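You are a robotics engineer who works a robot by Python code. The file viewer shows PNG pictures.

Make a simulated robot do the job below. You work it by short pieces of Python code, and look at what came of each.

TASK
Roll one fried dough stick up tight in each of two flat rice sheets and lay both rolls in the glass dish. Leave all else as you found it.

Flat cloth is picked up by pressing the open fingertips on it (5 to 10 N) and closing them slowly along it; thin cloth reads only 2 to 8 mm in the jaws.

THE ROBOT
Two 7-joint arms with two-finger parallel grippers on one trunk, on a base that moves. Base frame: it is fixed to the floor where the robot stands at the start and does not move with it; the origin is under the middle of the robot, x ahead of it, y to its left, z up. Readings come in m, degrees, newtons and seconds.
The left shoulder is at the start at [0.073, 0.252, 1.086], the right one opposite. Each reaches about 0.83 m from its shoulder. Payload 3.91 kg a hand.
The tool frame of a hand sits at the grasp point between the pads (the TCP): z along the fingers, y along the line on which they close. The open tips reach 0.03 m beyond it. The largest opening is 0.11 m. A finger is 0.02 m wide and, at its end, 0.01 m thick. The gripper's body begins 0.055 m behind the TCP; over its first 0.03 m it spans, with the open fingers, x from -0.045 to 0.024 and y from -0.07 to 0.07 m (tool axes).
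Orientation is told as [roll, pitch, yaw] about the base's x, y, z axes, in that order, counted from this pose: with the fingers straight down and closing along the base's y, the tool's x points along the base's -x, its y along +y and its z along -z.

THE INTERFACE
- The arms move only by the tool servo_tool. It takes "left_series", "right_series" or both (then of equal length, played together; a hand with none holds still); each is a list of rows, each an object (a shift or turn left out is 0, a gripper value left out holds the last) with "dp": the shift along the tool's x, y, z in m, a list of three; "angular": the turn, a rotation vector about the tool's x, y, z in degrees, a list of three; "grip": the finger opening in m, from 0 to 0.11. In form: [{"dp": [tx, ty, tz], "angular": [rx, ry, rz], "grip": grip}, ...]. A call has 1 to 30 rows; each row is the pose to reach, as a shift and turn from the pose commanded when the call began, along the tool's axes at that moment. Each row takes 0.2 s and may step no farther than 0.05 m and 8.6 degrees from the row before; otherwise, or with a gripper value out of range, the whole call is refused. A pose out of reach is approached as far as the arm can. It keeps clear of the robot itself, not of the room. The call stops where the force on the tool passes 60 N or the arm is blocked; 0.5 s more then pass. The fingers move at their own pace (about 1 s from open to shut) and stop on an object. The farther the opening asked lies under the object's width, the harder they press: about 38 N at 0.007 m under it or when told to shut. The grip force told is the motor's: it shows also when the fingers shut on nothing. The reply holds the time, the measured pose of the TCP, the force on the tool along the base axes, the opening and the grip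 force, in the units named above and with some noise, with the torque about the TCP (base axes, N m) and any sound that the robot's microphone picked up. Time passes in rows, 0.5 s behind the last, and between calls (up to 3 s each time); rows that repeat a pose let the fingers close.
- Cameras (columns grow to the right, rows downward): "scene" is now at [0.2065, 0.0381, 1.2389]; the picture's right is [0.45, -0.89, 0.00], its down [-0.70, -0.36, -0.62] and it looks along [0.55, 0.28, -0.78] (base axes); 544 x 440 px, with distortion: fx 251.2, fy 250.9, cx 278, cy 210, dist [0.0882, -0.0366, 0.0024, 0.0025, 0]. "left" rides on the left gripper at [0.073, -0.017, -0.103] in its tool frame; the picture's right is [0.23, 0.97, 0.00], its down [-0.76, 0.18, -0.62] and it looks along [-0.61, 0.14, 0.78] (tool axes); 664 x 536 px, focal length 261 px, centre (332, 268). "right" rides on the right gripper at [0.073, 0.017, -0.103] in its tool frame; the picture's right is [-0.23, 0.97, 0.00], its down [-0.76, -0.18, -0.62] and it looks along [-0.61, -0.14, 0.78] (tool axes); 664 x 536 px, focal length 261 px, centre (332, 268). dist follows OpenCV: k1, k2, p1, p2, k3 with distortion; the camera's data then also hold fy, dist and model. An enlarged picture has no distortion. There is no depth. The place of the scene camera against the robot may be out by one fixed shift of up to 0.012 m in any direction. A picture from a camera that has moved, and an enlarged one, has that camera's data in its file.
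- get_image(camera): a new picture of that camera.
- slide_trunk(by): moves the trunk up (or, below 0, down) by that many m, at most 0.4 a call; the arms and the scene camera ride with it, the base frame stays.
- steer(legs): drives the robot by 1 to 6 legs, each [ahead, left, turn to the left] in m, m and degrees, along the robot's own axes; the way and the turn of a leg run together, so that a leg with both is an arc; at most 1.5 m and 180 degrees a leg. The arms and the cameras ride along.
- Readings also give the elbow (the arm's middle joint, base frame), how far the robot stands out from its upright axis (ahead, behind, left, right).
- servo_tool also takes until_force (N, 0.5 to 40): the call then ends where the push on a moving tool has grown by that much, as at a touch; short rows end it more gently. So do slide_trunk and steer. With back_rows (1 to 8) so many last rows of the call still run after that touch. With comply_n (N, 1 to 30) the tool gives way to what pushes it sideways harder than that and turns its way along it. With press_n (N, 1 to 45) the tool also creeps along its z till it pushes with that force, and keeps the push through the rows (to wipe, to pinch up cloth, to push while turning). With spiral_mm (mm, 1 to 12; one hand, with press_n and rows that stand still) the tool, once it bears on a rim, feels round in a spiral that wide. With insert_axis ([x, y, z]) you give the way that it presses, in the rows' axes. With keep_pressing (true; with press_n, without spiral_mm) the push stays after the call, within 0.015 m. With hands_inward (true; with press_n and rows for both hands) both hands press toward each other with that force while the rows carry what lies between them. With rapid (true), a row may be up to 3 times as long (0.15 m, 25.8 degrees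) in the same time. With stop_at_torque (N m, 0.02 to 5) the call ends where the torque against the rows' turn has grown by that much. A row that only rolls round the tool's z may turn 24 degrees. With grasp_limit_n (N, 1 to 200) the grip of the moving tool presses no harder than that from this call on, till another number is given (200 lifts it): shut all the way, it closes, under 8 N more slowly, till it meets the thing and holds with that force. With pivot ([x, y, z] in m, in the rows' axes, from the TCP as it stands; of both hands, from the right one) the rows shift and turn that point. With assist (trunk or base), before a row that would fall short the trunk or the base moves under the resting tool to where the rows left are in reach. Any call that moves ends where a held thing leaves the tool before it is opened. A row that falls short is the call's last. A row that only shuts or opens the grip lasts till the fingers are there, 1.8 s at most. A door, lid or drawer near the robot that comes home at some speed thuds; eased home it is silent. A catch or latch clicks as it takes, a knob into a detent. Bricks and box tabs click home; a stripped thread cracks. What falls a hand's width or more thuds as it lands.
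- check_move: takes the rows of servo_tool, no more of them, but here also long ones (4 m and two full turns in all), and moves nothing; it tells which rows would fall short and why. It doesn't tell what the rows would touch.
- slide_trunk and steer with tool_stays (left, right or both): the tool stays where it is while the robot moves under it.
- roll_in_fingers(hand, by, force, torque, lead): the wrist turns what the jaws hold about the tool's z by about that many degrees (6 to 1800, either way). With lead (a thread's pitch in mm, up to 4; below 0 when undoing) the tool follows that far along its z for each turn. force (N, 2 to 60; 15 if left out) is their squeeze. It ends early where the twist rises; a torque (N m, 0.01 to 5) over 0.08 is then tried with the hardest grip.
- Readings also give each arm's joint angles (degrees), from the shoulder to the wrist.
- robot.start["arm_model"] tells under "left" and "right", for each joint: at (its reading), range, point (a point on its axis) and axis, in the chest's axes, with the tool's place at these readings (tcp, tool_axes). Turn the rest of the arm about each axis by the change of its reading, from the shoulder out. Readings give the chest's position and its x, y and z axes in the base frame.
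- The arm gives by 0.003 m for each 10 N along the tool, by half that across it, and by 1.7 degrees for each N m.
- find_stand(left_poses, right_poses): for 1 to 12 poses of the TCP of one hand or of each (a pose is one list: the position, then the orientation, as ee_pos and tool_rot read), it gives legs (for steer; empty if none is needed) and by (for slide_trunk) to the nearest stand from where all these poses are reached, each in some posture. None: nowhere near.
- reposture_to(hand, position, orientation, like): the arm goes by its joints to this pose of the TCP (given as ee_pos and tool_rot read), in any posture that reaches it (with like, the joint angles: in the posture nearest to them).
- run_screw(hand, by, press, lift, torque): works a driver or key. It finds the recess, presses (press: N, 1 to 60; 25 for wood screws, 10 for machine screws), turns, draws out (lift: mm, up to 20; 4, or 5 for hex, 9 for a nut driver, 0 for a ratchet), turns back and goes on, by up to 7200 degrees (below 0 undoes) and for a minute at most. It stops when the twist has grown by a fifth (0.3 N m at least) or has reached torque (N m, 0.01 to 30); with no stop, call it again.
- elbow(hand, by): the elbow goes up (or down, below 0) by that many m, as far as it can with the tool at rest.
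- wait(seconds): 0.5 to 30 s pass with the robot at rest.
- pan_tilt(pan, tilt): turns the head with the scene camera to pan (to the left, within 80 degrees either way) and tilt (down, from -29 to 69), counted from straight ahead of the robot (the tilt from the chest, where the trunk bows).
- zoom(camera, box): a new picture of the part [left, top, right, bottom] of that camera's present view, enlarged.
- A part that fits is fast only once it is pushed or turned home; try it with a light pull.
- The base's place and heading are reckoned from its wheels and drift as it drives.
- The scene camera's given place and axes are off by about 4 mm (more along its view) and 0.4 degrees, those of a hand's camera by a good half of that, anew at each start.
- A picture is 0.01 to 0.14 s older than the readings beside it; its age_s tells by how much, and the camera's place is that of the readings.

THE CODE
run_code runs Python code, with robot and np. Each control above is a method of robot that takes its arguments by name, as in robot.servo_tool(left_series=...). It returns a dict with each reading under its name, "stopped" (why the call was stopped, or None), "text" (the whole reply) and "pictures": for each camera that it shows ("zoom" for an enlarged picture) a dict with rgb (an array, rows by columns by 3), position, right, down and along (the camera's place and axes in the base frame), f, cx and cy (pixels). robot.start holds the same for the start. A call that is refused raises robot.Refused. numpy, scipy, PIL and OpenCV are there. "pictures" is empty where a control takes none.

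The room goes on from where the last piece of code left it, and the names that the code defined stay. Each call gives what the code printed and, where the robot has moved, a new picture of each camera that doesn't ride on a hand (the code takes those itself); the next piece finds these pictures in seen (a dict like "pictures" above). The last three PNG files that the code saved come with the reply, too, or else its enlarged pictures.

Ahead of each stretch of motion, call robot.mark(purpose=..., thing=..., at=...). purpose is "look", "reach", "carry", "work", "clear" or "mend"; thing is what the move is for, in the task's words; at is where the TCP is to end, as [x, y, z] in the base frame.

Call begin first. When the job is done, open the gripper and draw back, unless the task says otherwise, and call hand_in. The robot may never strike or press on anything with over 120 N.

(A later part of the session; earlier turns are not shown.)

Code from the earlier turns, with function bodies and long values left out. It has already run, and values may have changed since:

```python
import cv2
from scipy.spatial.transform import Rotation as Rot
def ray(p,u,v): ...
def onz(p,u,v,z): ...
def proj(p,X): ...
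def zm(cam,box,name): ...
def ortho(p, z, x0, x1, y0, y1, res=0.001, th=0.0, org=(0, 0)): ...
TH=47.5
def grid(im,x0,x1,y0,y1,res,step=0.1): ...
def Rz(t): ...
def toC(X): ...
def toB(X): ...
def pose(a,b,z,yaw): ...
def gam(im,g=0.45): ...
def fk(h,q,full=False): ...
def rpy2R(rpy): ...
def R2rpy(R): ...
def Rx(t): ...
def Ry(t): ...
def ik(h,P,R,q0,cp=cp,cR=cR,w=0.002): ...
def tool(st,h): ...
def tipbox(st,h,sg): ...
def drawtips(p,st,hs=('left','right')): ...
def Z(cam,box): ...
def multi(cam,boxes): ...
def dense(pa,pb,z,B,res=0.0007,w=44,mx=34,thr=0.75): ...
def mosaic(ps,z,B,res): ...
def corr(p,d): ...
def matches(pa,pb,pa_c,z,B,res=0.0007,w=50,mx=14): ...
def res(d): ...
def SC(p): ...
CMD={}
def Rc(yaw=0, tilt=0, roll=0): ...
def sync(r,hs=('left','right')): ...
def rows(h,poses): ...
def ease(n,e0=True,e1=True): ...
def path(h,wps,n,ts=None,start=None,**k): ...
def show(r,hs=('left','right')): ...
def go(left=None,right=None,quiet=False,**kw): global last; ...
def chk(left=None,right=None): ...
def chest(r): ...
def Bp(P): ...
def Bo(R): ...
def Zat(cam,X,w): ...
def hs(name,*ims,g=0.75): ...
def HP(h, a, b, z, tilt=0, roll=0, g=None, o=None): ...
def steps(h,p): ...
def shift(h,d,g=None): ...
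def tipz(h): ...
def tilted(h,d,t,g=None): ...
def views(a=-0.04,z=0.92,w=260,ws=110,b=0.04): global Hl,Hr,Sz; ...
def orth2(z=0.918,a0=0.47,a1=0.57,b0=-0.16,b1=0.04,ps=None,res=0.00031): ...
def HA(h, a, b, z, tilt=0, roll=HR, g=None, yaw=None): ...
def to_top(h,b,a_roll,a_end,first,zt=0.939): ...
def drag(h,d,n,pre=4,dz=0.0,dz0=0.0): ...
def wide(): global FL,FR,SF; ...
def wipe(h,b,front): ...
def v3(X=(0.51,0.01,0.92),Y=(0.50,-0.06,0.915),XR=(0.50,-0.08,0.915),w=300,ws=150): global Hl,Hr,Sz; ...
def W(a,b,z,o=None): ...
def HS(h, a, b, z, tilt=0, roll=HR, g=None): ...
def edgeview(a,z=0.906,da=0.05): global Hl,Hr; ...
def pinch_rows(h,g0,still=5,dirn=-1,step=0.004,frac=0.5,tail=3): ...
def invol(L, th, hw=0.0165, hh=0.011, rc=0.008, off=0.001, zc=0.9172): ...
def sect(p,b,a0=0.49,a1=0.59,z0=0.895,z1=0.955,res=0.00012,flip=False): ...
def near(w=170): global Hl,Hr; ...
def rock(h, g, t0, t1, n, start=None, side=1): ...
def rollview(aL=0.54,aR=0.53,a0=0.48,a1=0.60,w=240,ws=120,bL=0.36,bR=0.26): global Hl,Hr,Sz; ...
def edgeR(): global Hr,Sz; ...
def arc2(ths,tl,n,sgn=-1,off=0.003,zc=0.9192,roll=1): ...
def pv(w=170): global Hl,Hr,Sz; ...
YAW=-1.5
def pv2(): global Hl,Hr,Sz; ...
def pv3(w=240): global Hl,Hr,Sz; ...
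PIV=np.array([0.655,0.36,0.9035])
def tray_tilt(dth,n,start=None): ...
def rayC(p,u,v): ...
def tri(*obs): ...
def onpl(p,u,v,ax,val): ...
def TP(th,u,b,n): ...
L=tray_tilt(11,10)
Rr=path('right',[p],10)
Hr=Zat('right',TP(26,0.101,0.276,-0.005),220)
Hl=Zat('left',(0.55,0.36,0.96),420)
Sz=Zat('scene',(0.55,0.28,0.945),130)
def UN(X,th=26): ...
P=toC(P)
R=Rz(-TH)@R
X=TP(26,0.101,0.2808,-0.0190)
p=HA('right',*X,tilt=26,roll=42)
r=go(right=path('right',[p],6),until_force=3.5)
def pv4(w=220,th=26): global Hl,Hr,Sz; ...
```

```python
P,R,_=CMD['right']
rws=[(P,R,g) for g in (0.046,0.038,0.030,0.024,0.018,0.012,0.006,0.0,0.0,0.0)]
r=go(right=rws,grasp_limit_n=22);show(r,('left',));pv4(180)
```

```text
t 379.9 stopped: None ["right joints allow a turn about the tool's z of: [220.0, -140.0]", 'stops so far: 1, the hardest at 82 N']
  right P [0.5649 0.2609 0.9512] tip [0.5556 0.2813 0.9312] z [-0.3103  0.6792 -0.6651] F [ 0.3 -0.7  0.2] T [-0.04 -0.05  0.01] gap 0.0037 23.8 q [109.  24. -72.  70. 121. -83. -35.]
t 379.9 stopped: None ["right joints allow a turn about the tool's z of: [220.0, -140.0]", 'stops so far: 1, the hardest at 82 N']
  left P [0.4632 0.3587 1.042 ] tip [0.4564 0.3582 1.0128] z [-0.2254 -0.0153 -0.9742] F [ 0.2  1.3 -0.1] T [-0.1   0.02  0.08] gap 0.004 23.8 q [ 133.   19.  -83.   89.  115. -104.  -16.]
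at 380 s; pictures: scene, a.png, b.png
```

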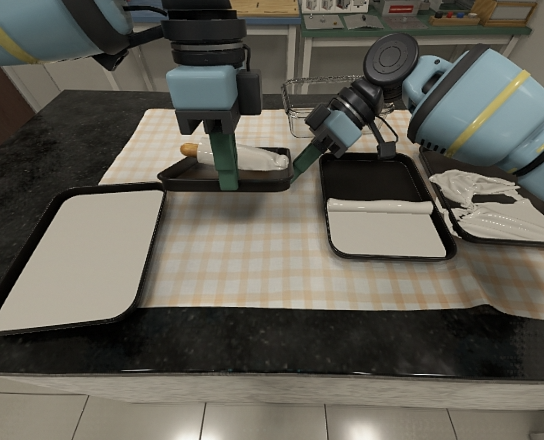

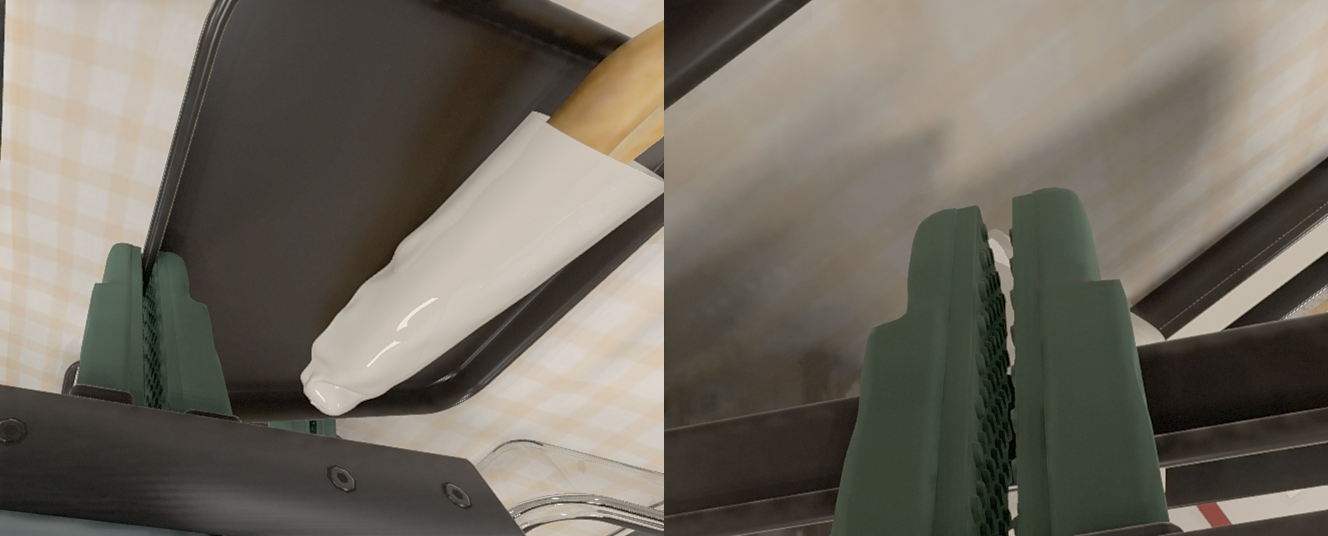

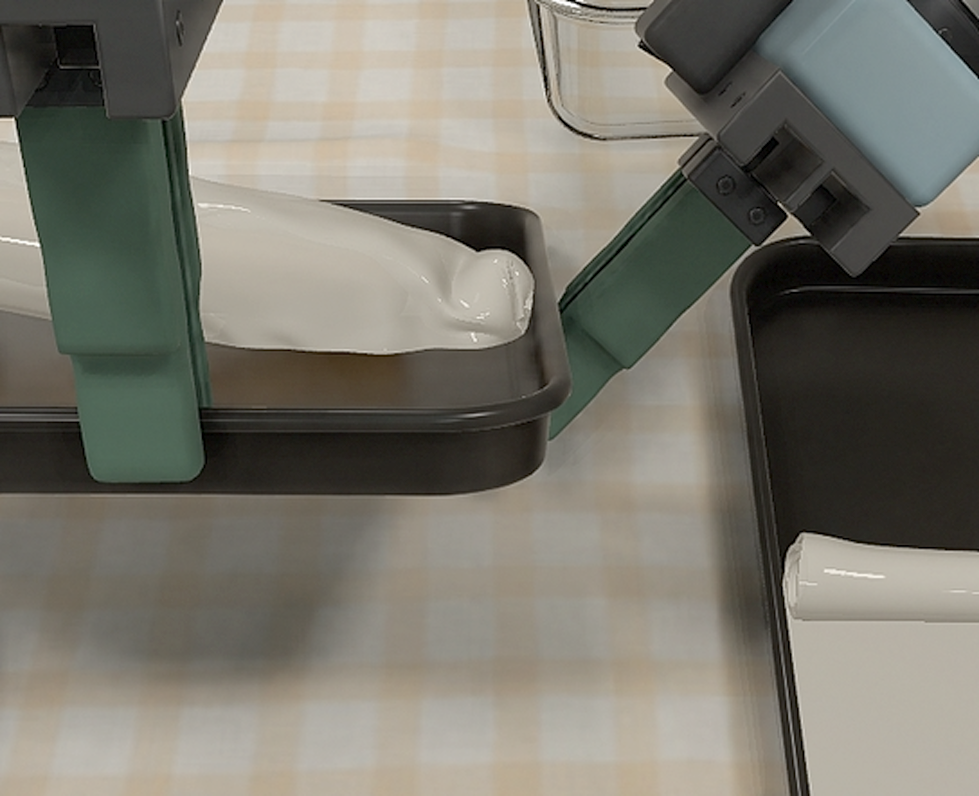

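```python
X=TP(26,0.101,0.2808-0.018*0.669,-0.0190+0.018*0.743)
p=HA('right',*X,tilt=26,roll=40)
robot.mark(purpose='mend',thing='rice sheet caught under the tray',at=Bp(p[0]))
r=go(right=path('right',[p],8),until_force=6);show(r,('left',));pv4(180)
```

```text
t 381.6 stopped: None ["right joints allow a turn about the tool's z of: [220.0, -140.0]", 'stops so far: 1, the hardest at 82 N']
  right P [0.5717 0.2526 0.9628] tip [0.5621 0.2722 0.9422] z [-0.3183  0.6544 -0.6859] F [-1.6  1.2 -1.6] T [-0.02  0.02  0.02] gap 0.0036 22.0 q [111.  23. -72.  67. 121. -86. -36.]
t 381.6 stopped: None ["right joints allow a turn about the tool's z of: [220.0, -140.0]", 'stops so far: 1, the hardest at 82 N']
  left P [0.4634 0.3583 1.0419] tip [0.4566 0.3577 1.0127] z [-0.2273 -0.0192 -0.9736] F [ 1.9 -1.2 -1.7] T [-0.2   0.02  0.  ] gap 0.0038 23.4 q [ 133.   19.  -83.   89.  115. -104.  -16.]
at 382 s; pictures: scene, a.png, b.png
```

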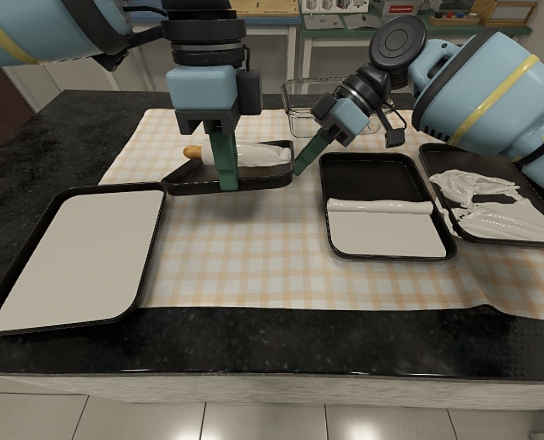

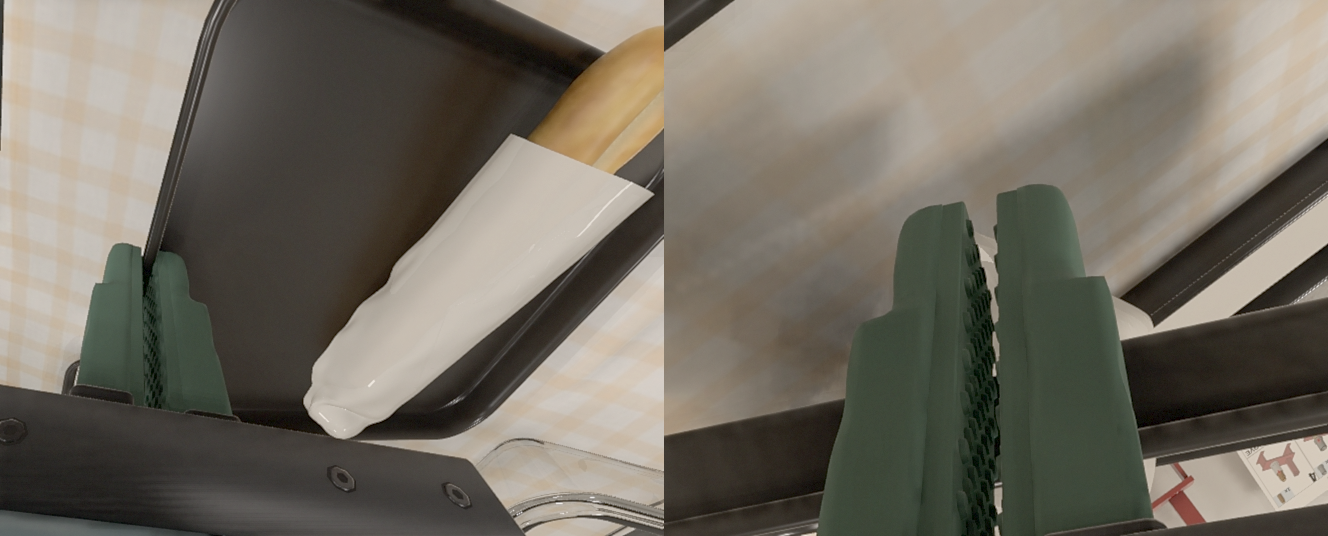

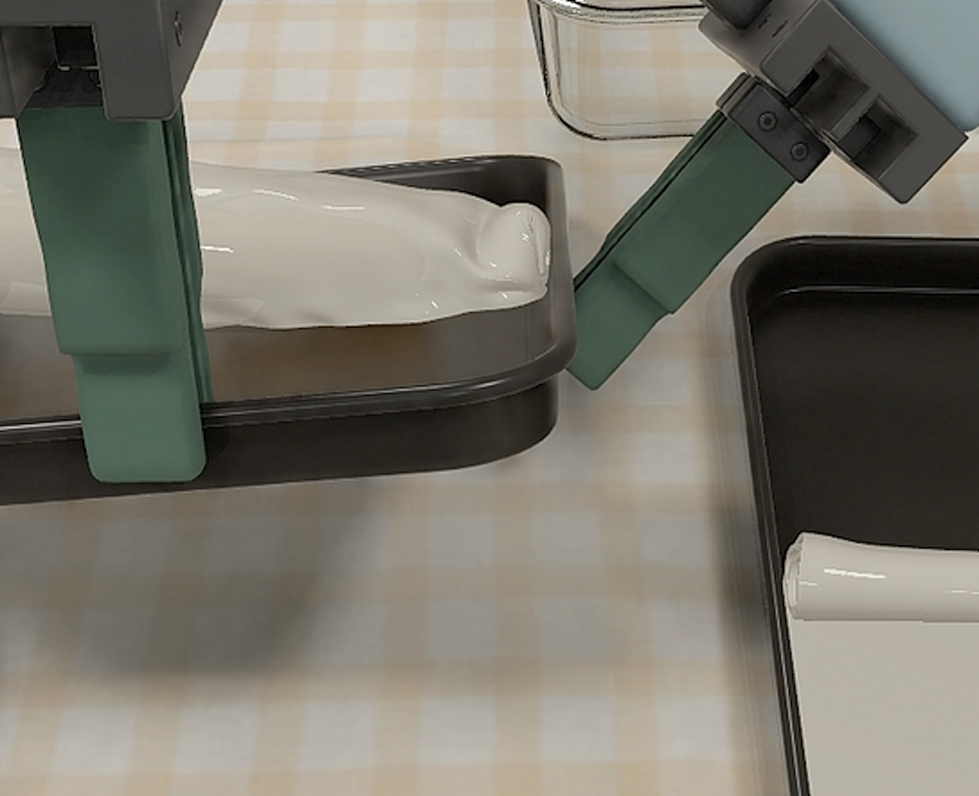

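```python
n=14;ax=Rz(YAW)@np.array([0,1.,0])
def blend(h,end,dth,n):
    P,R,_=CMD[h];Qe=Rot.from_rotvec(ax*np.radians(dth)).as_matrix()
    Pe=PIV+Qe@(P-PIV);Re=Qe@R;dP=end[0]-Pe;dR=Rot.from_matrix(end[1]@Re.T).as_rotvec();print(h,'corr',np.round(dP,4),np.round(np.degrees(dR),1))
    out=[]
    for s in ease(n):
        Q=Rot.from_rotvec(ax*np.radians(dth*s)).as_matrix()
        out.append((PIV+Q@(P-PIV)+dP*s,Rot.from_rotvec(dR*s).as_matrix()@Q@R,None))
    return out
L=blend('left',HA('left',0.4295,0.359,0.926,tilt=-12,roll=5),-26,n)
Rr=blend('right',HA('right',0.554,0.271,0.9128,tilt=0,roll=31),-26,n)
print(steps('left',L),steps('right',Rr));chk(left=L,right=Rr)
robot.mark(purpose='mend',thing='tray with the caught rice sheet',at=Bp(L[-1][0]))
r=go(left=L,right=Rr,until_force=10);pv4(180)
```

```text
left corr [0.0004 0.0005 0.0138] [-3.9  0.6 -0.8]
right corr [0.0003 0.0059 0.0166] [-9.   0.2 -0. ]
(np.float64(0.009309476618200597), np.float64(2.5421746211084773)) (np.float64(0.0032130618863587495), np.float64(2.709744221938204))
every row is in reach
t 386.3 stopped: None ["left joints allow a turn about the tool's z of: [170.0, -170.0]", "right joints allow a turn about the tool's z of: [230.0, -140.0]", 'stops so far: 1, the hardest at 82 N']
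  left P [0.4229 0.3601 0.9563] tip [0.4289 0.3574 0.927 ] z [ 0.2006 -0.0894 -0.9756] F [-2.1  2.7 -0.6] T [0.02 0.17 0.27] gap 0.004 23.3 q [129.  27. -89. 121.  87. -86.   3.]
  right P [0.5535 0.2553 0.9376] tip [0.554 0.271 0.912] z [ 0.0147  0.5223 -0.8526] F [ 1.4 -4.6 -1.2] T [-0.05  0.05 -0.04] gap 0.0034 22.0 q [113.  31. -78.  91. 100. -71. -31.]
at 386 s; pictures: scene, a.png, b.png
```

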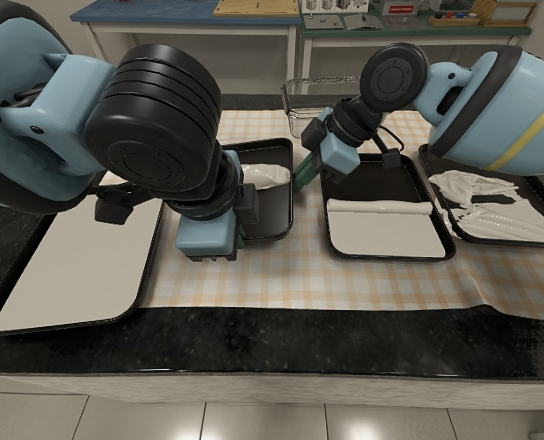

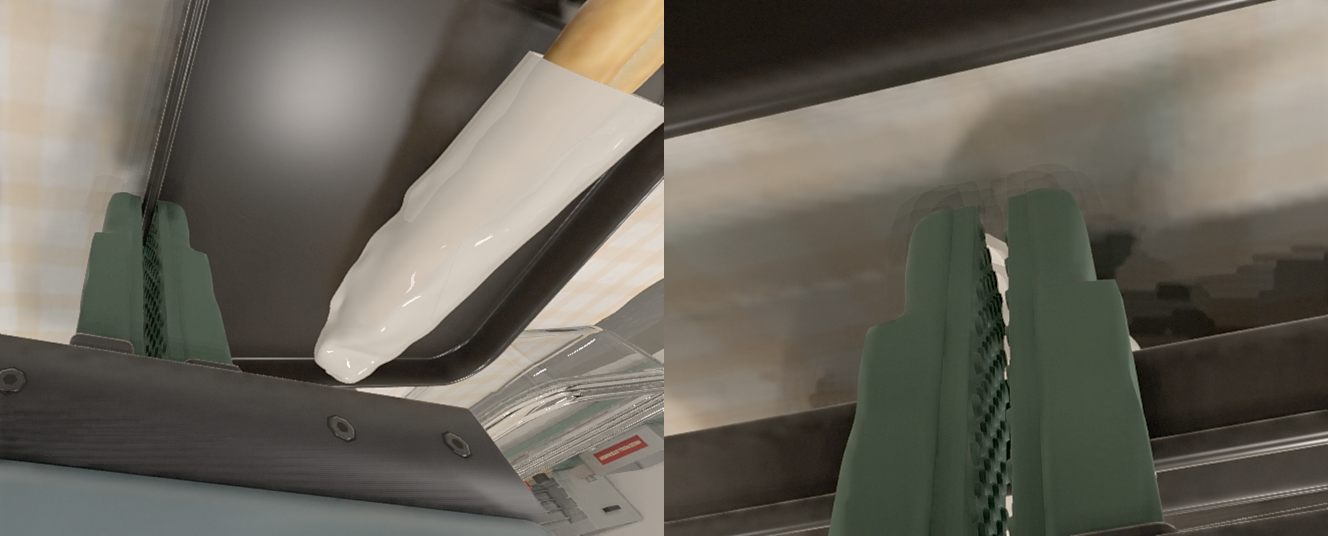

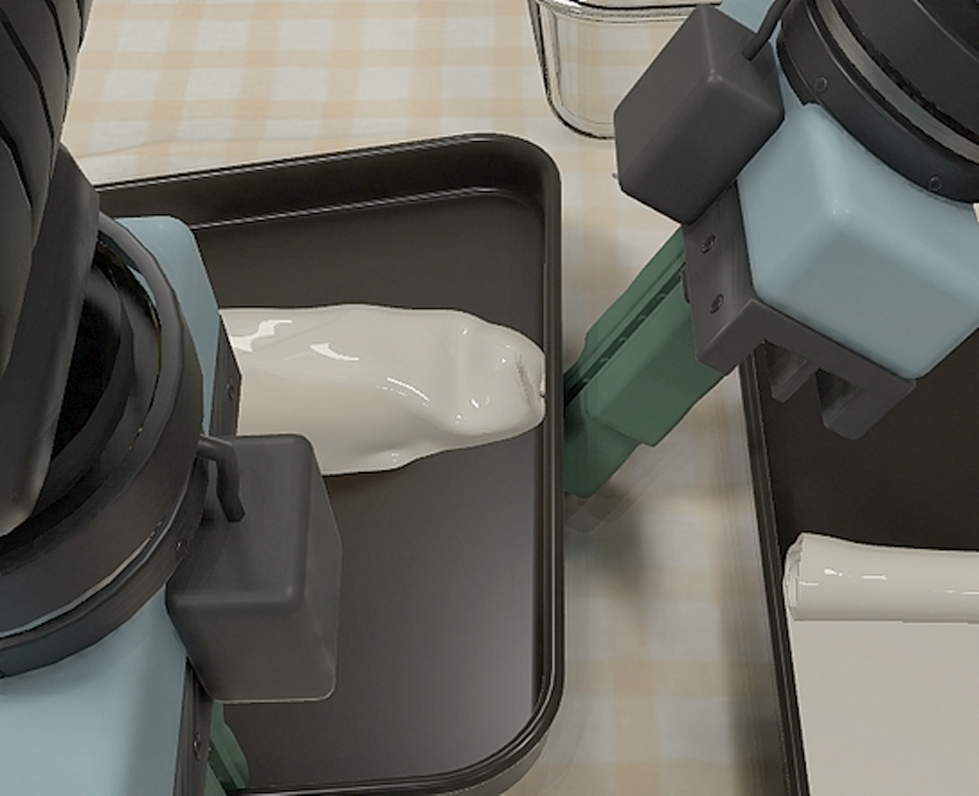

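```python
P,R,_=CMD['left']
wp=[(P,R,0.016),HA('left',0.434,0.357,0.950,tilt=-10,roll=5,g=0.03),HA('left',0.48,0.353,0.972,tilt=-5,roll=6,g=0.07),HA('left',0.545,0.349,0.968,tilt=0,roll=7,g=0.082),HA('left',0.556,0.347,0.934,tilt=0,roll=7,g=0.082)]
L=[(P,R,0.010),(P,R,0.016)]+path('left',wp[1:],18,start=wp[0])
print(steps('left',L));chk(left=L)
robot.mark(purpose='mend',thing='tray, to hold it down',at=Bp(L[-1][0]))
r=go(left=L);show(r,('right',));pv4(180)
```

```text
(np.float64(0.01642082290255002), np.float64(1.389392339142998))
every row is in reach
t 391.2 stopped: None ["left joints allow a turn about the tool's z of: [140.0, -200.0]", 'stops so far: 1, the hardest at 82 N']
  left P [0.556  0.3488 0.9639] tip [0.5561 0.345  0.9341] z [ 0.0028 -0.1255 -0.9921] F [-0.5  0.4  0.7] T [0.02 0.01 0.02] gap 0.0815 0.0 q [126.  18. -87.  82.  98. -89. -27.]
t 391.2 stopped: None ["left joints allow a turn about the tool's z of: [140.0, -200.0]", 'stops so far: 1, the hardest at 82 N']
  right P [0.5534 0.2568 0.9365] tip [0.5538 0.2724 0.9109] z [ 0.0103  0.5224 -0.8526] F [-0.5 -1.2 -2.5] T [-0.04  0.03 -0.01] gap 0.0031 21.8 q [113.  31. -78.  91. 100. -71. -31.]
at 395 s; pictures: scene, a.png, b.png
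```

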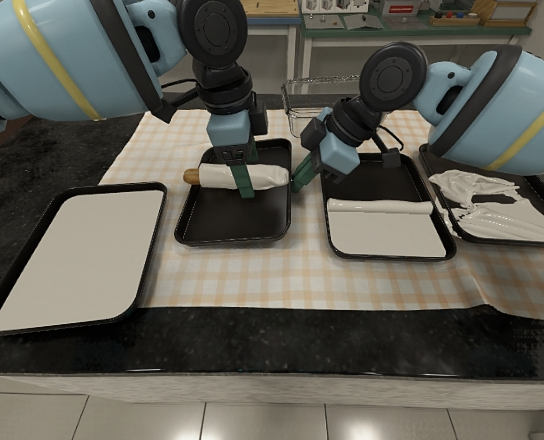

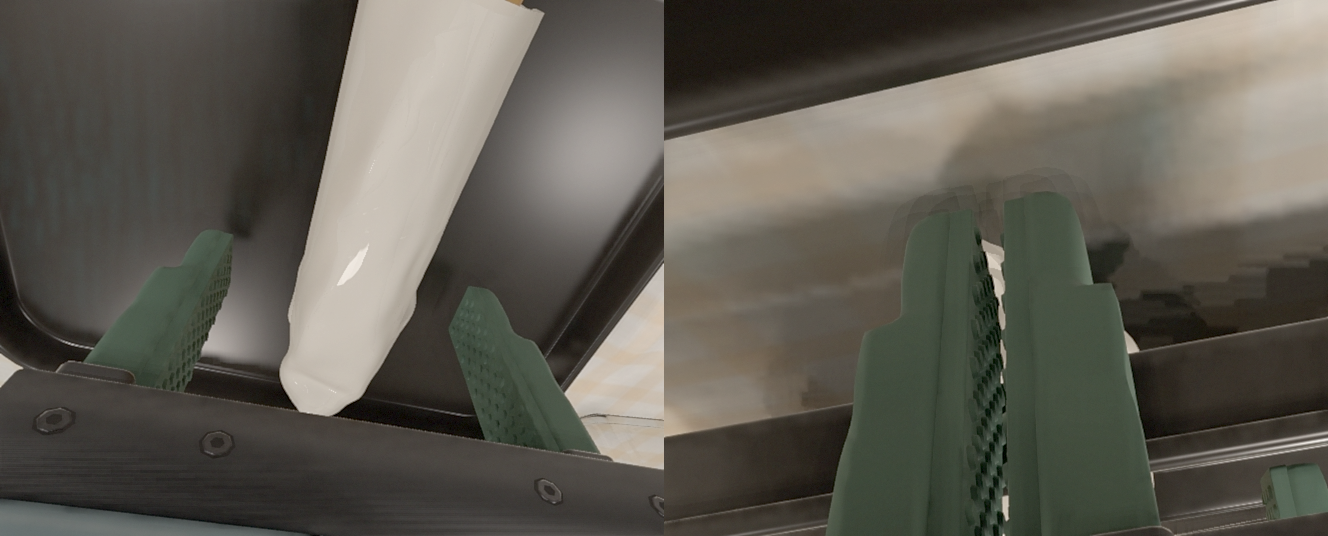

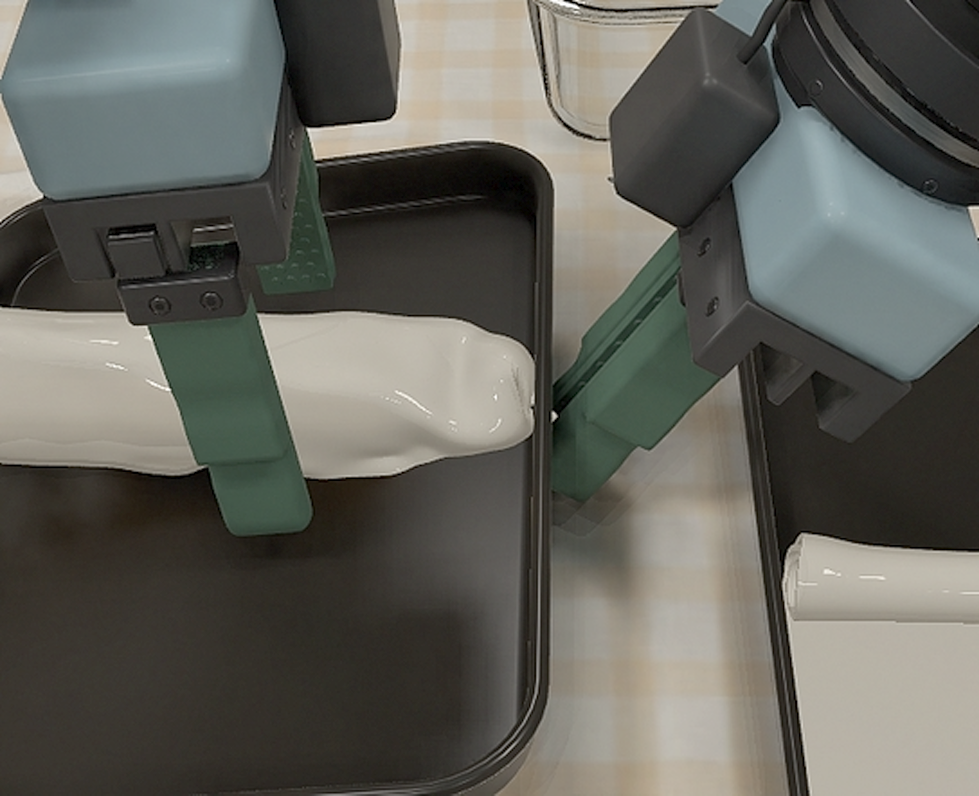

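```python
p=HA('left',0.556,0.345,0.912,tilt=0,roll=5)
robot.mark(purpose='mend',thing='tray, to hold it down',at=Bp(p[0]))
r=go(left=path('left',[p],10),until_force=2.5);show(r,('right',))
def pv5(w=200):
    global Hl,Hr,Sz
    P,R=tool(last,'right');tip=toC(P+0.025*R[:,2])
    Hr=Zat('right',tip,w);Hl=Zat('left',(0.555,0.33,0.92),330);hs('a.png',Hl,Hr,g=0.6)
    Sz=Zat('scene',(0.55,0.32,0.925),170);hs('b.png',cv2.resize(Sz['rgb'],None,fx=1.8,fy=1.8,interpolation=cv2.INTER_CUBIC),g=0.7)
pv5()
```

```text
t 397.5 stopped: stopped in row 8 (left hand): the force on the tool changed by as much as was asked; the commanded pose now lies on the row's line, as far along as the tool got ["left joints allow a turn about the tool's z of: [140.0, -200.0]", 'stops so far: 1, the hardest at 82 N', "stopped in row 8 (left hand): the force on the tool changed by as much as was asked; the commanded pose now lies on the row's line, as far along as the tool got"]
  left P [0.5569 0.3461 0.9486] tip [0.5569 0.3431 0.9187] z [-0.0014 -0.0993 -0.9951] F [-0.2  0.5  0.7] T [-0.01  0.01  0.  ] gap 0.0815 0.1 q [125.  17. -88.  81.  96. -89. -27.]
t 397.5 stopped: stopped in row 8 (left hand): the force on the tool changed by as much as was asked; the commanded pose now lies on the row's line, as far along as the tool got ["left joints allow a turn about the tool's z of: [140.0, -200.0]", 'stops so far: 1, the hardest at 82 N', "stopped in row 8 (left hand): the force on the tool changed by as much as was asked; the commanded pose now lies on the row's line, as far along as the tool got"]
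  right P [0.5526 0.2562 0.9368] tip [0.553  0.2718 0.9112] z [ 0.0112  0.5224 -0.8526] F [ 1.  -0.5 -1.9] T [-0.04  0.06  0.01] gap 0.0031 21.8 q [113.  31. -78.  91. 100. -71. -31.]
at 397 s; pictures: scene, a.png, b.png
```

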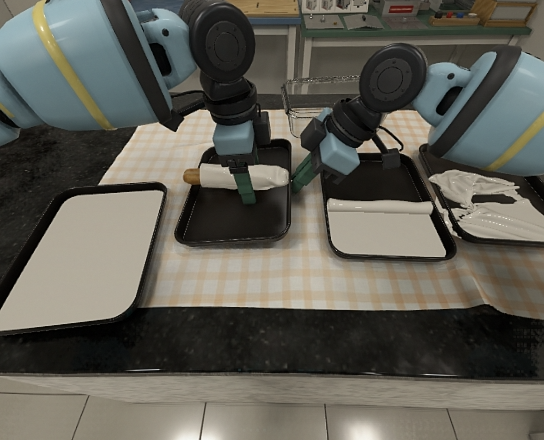

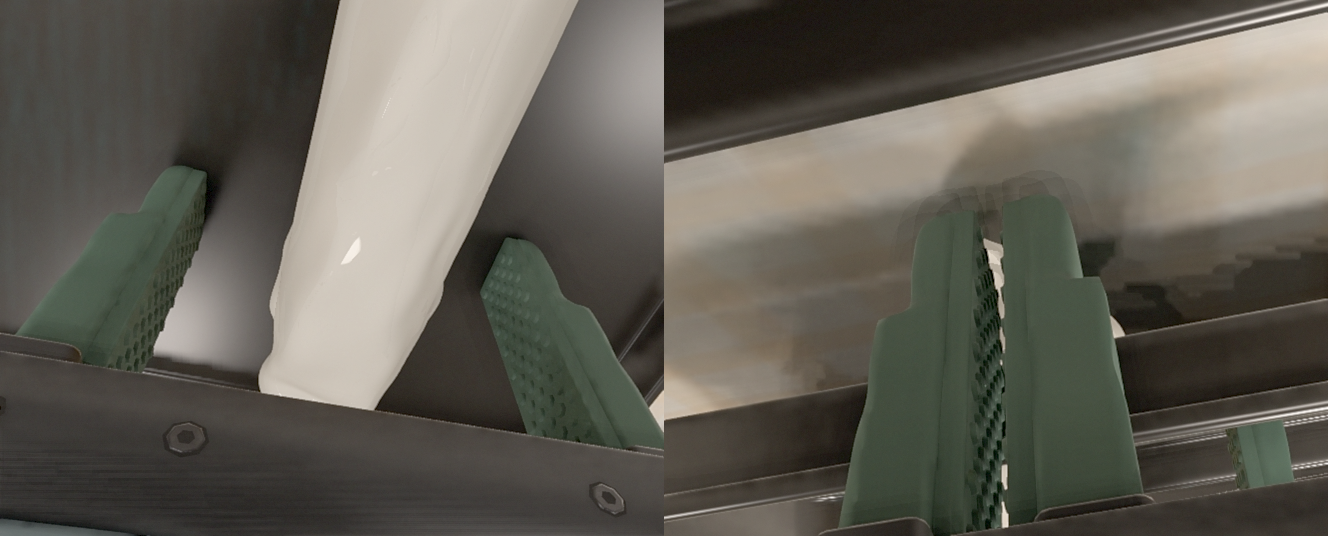

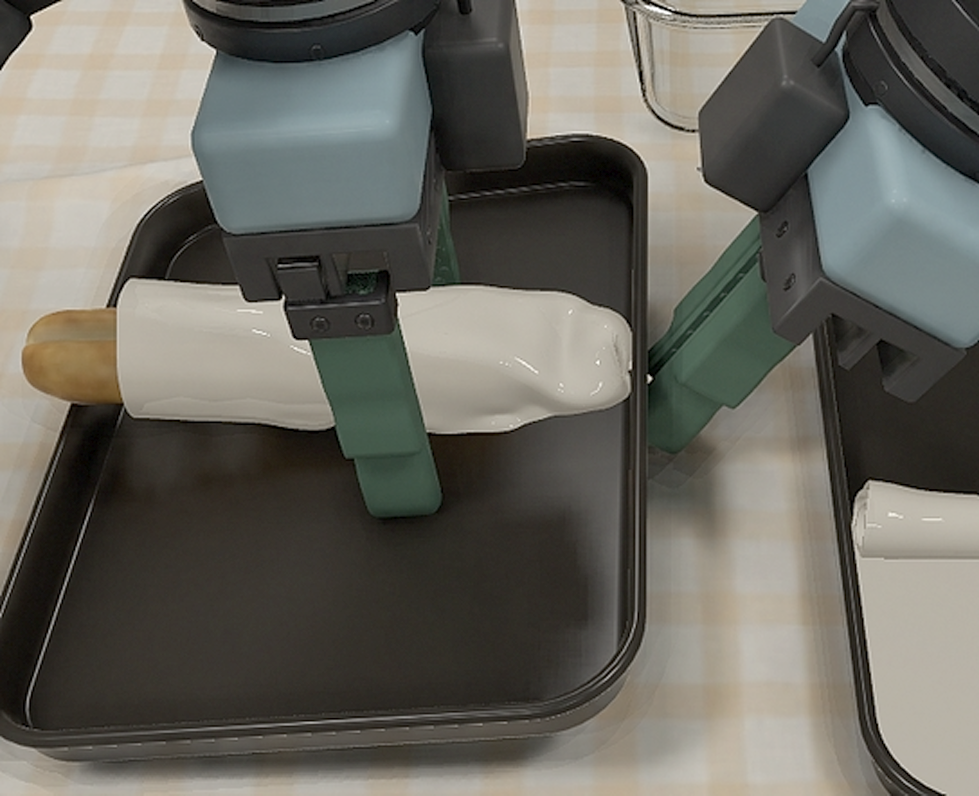

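```python
pL=HA('left',0.5565,0.344,0.9115,tilt=0,roll=4);pR=HA('right',0.554,0.2635,0.9125,tilt=0,roll=25)
robot.mark(purpose='mend',thing='rice sheet caught under the tray',at=Bp(pR[0]))
r=go(left=path('left',[pL],10),right=path('right',[pR],10),until_force=9);pv5()
```

```text
t 399.6 stopped: None ["left joints allow a turn about the tool's z of: [140.0, -200.0]", "right joints allow a turn about the tool's z of: [200.0, -140.0]", 'stops so far: 1, the hardest at 82 N']
  left P [0.5566 0.3467 0.9457] tip [0.5564 0.3444 0.9158] z [-0.0068 -0.0766 -0.997 ] F [-0.8 -1.8  4.9] T [-0.12  0.05 -0.03] gap 0.0818 0.3 q [125.  16. -88.  80.  96. -90. -26.]
  right P [0.5534 0.2532 0.9352] tip [0.5536 0.2662 0.9081] z [ 0.0046  0.4322 -0.9018] F [-1.5  2.  -4.5] T [-0.09  0.01 -0.02] gap 0.0031 21.4 q [116.  29. -80.  90.  98. -76. -29.]
at 400 s; pictures: scene, a.png, b.png
```

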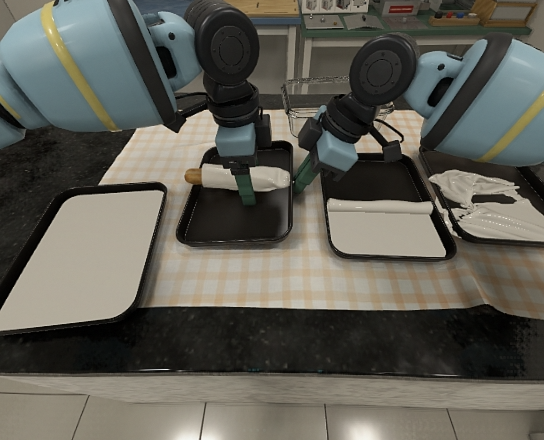

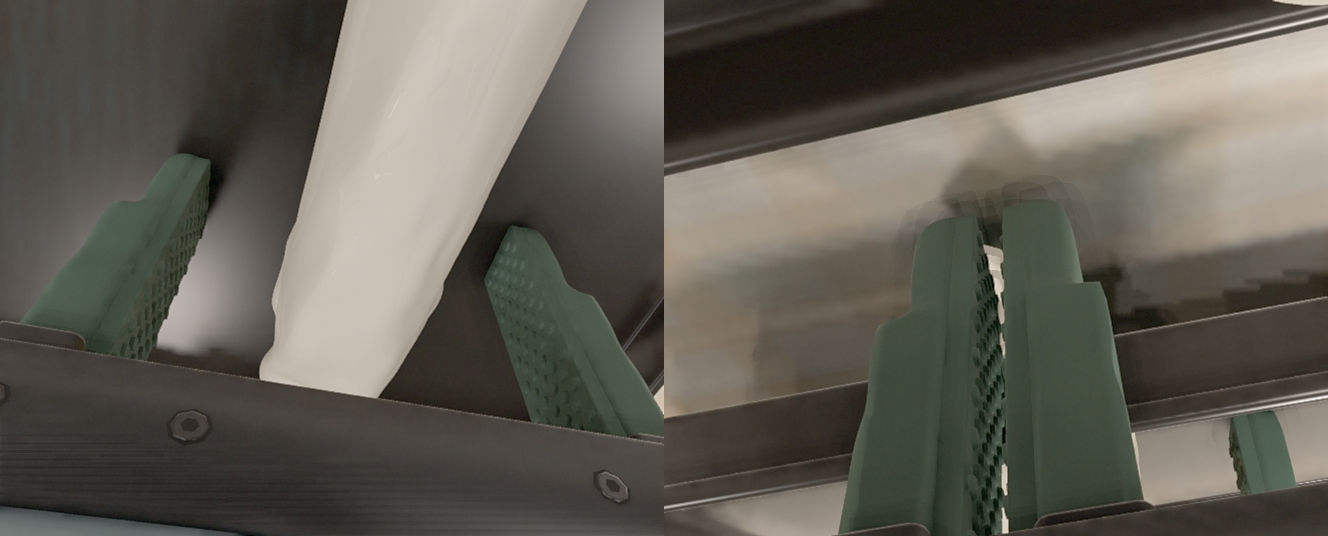

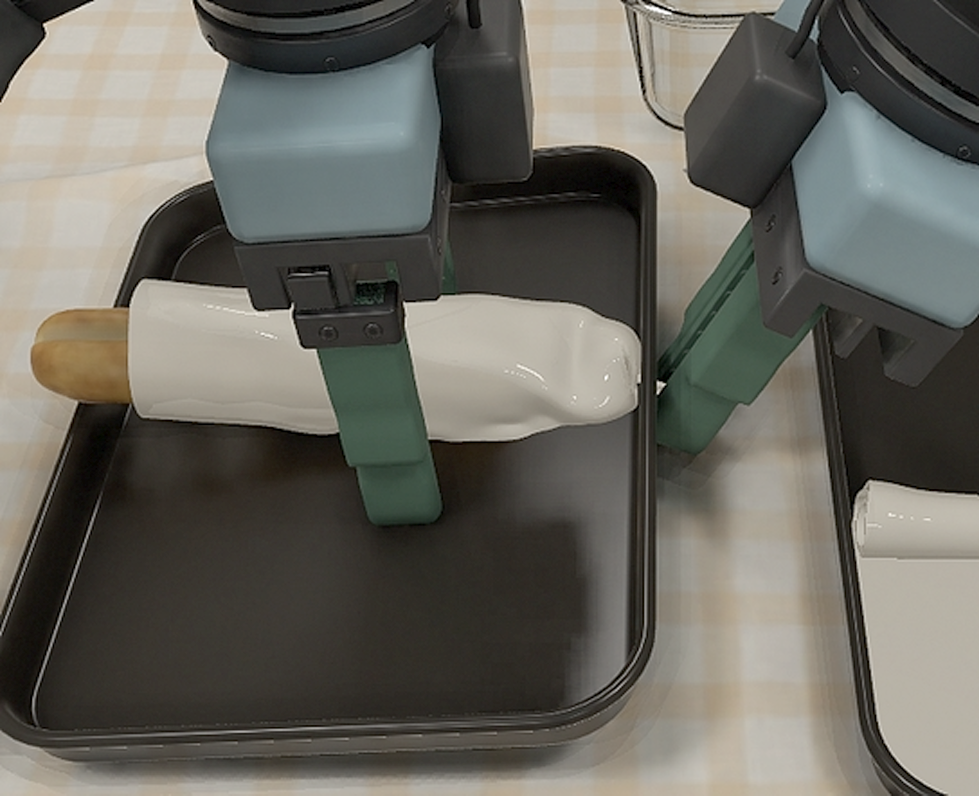

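```python
pL=HA('left',0.5565,0.344,0.908,tilt=0,roll=3);pR=HA('right',0.554,0.2585,0.9265,tilt=0,roll=18)
robot.mark(purpose='mend',thing='rice sheet caught under the tray',at=Bp(pR[0]))
r=go(left=path('left',[pL],10),right=path('right',[pR],10),until_force=8);pv5()
```

```text
t 401.8 stopped: stopped in row 8 (left hand): the force on the tool changed by as much as was asked; the commanded pose now lies on the row's line, as far along as the tool got ["left joints allow a turn about the tool's z of: [140.0, -200.0]", "right joints allow a turn about the tool's z of: [200.0, -140.0]", 'stops so far: 1, the hardest at 82 N', "stopped in row 8 (left hand): the force on the tool changed by as much as was asked; the commanded pose now lies on the row's line, as far along as the tool got"]
  left P [0.5561 0.3477 0.9478] tip [0.5558 0.3458 0.9179] z [-0.008  -0.0644 -0.9979] F [ 0.8 -0.5  2.7] T [-0.02  0.02 -0.01] gap 0.0815 0.0 q [125.  16. -88.  80.  96. -91. -26.]
  right P [0.5539 0.2515 0.944 ] tip [0.5541 0.2618 0.9158] z [ 0.0049  0.342  -0.9397] F [ 0.   1.6 -3.6] T [-0.06  0.02  0.  ] gap 0.0031 21.1 q [118.  27. -81.  88.  97. -80. -28.]
at 402 s; pictures: scene, a.png, b.png
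```

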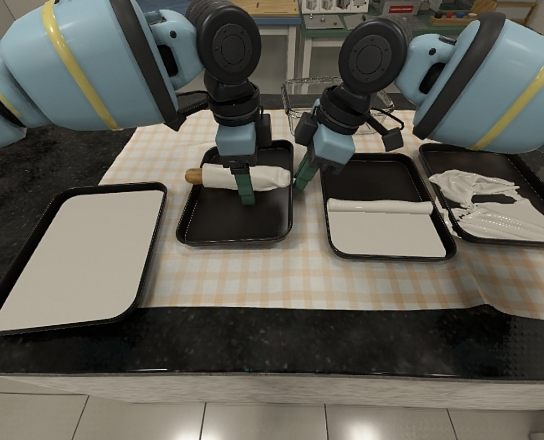

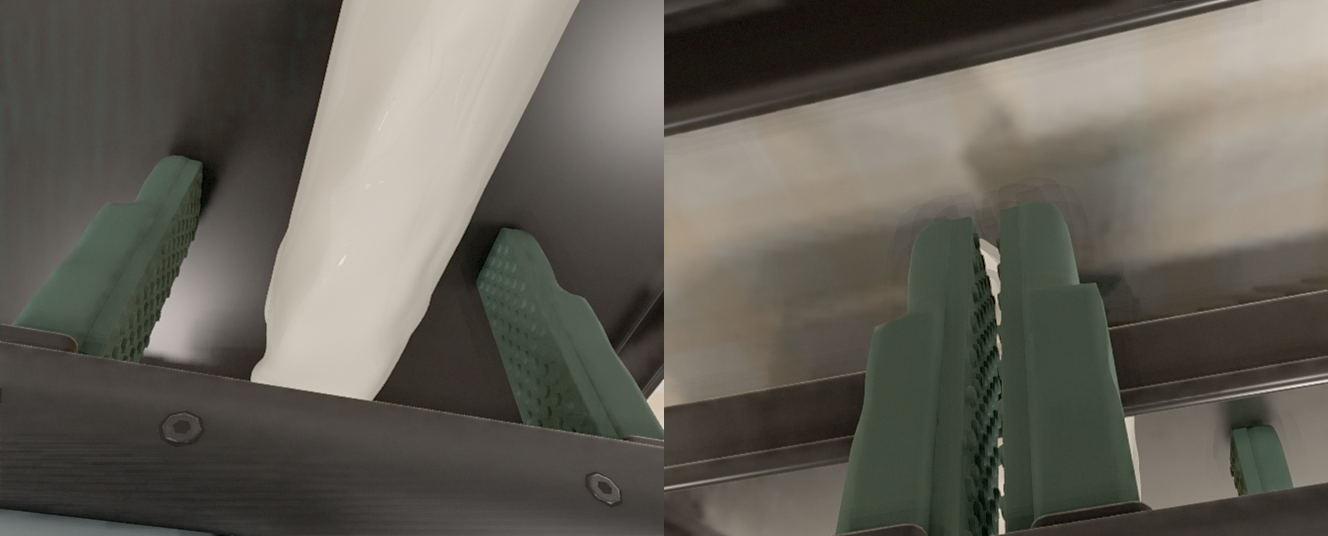

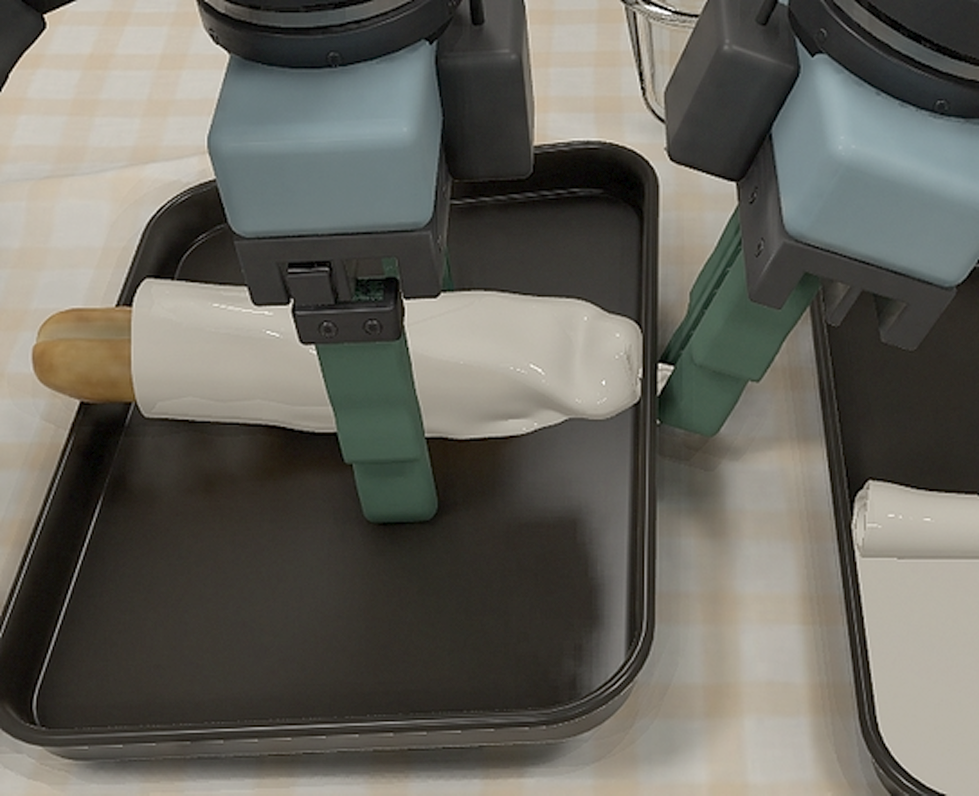

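```python
def FF(r,h): return np.round(toC(r[h+'_wrist_force']),1)
def tipof(r,h):
    P,R=tool(r,h);return np.round(toC(P+0.03*R[:,2]),4)
pL=HA('left',0.5565,0.345,0.908,tilt=0,roll=3)
robot.mark(purpose='mend',thing='rice sheet caught under the tray',at=Bp(HA('right',0.554,0.256,0.94,tilt=0,roll=14)[0]))
first=True
for b,z,ro in [(0.260,0.922,18),(0.259,0.927,17),(0.258,0.932,16),(0.2575,0.937,15),(0.257,0.942,14)]:
    pR=HA('right',0.554,b,z,tilt=0,roll=ro);n=5 if first else 2
    r=go(left=path('left',[pL],n),right=path('right',[pR],n),quiet=True);first=False
    print(r['time'],r['stopped'],'L',tipof(r,'left'),FF(r,'left'),'R',tipof(r,'right'),FF(r,'right'),r['right_finger_gap'])
    if r['stopped'] or np.linalg.norm(FF(r,'right'))>12: break
pv5()
```

```text
403.4 None L [0.555  0.3463 0.9175] [-2.3  1.4 19.9] R [0.5534 0.2588 0.9192] [  1.7  -1.8 -14.1] 0.0034
at 404 s; pictures: scene, a.png, b.png
```

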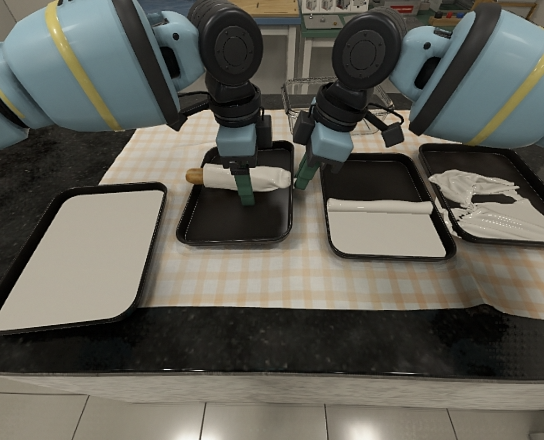

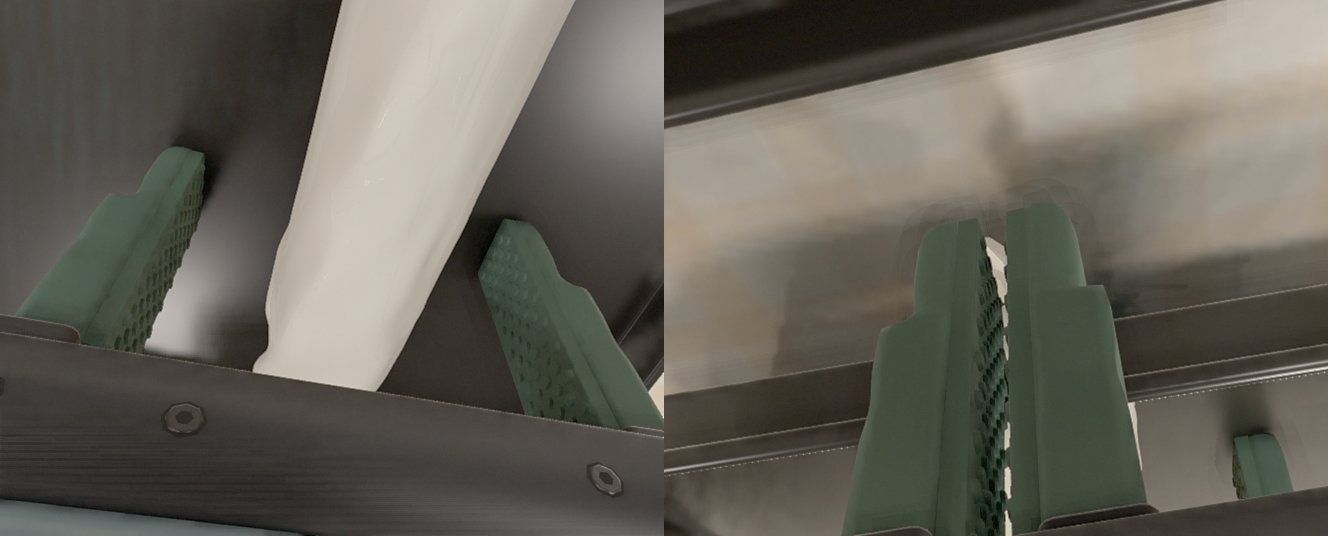

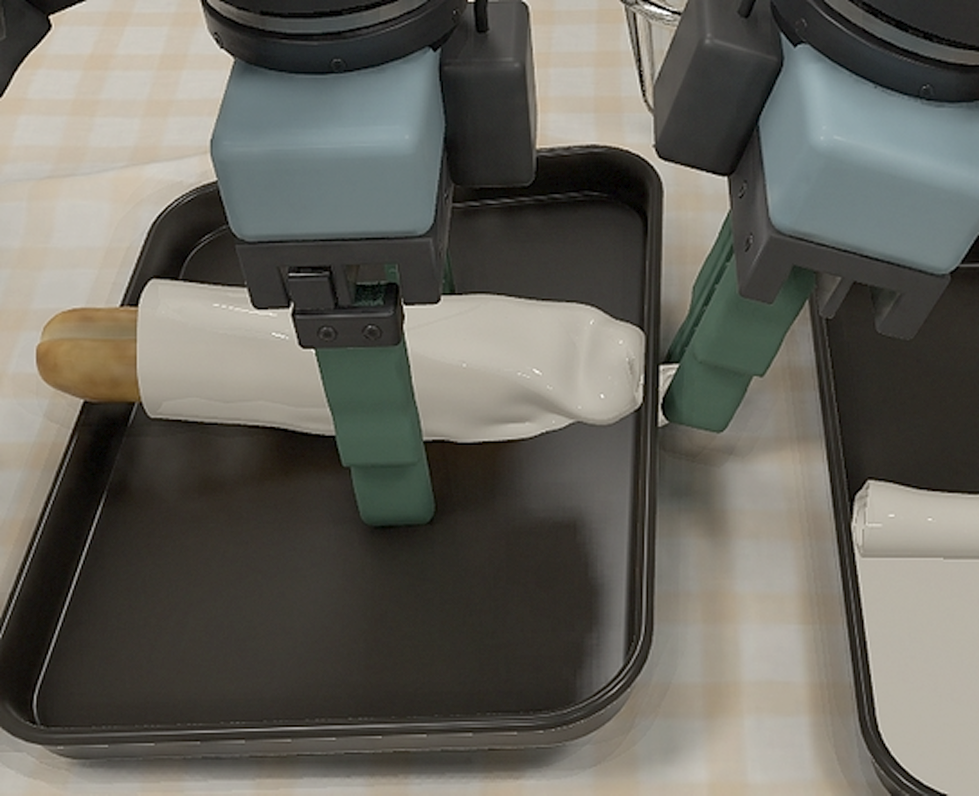

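```python
r=robot.wait(seconds=2);last=r
print(r['time'],'L',tipof(r,'left'),FF(r,'left'),'R',tipof(r,'right'),FF(r,'right'),r['right_finger_gap'])
Sa=Zat('scene',(0.553,0.275,0.93),60)
for b,z,ro in [(0.257,0.922,18),(0.254,0.922,18),(0.251,0.922,18)]:
    pR=HA('right',0.554,b,z,tilt=0,roll=ro)
    r=go(right=path('right',[pR],2),quiet=True)
    print(r['time'],r['stopped'],'L',tipof(r,'left'),FF(r,'left'),'R',tipof(r,'right'),FF(r,'right'),r['right_finger_gap'])
    if r['stopped'] or np.linalg.norm(FF(r,'right'))>19: break
Sb=Zat('scene',(0.553,0.275,0.93),60)
pv5();hs('c.png',Sa,Sb,g=0.7)
```

```text
405.7 L [0.5549 0.3461 0.9174] [-1.6  2.5 20.8] R [0.5535 0.2588 0.9195] [  0.6  -1.7 -14.5] 0.0034
407.6 None L [0.555  0.3457 0.9173] [ 0.   2.3 20. ] R [0.5536 0.2583 0.9207] [  1.1  -0.  -13.4] 0.003
408.8 None L [0.5548 0.3443 0.918 ] [ 0.8 -0.7 17.3] R [0.5534 0.2552 0.9219] [ -0.5   3.1 -12.1] 0.0029
409.4 None L [0.5552 0.3443 0.9151] [-0.7 -3.6 15.7] R [0.5531 0.2528 0.9207] [ -0.4   6.1 -12.4] 0.0029
at 409 s; pictures: scene, a.png, b.png, c.png
```

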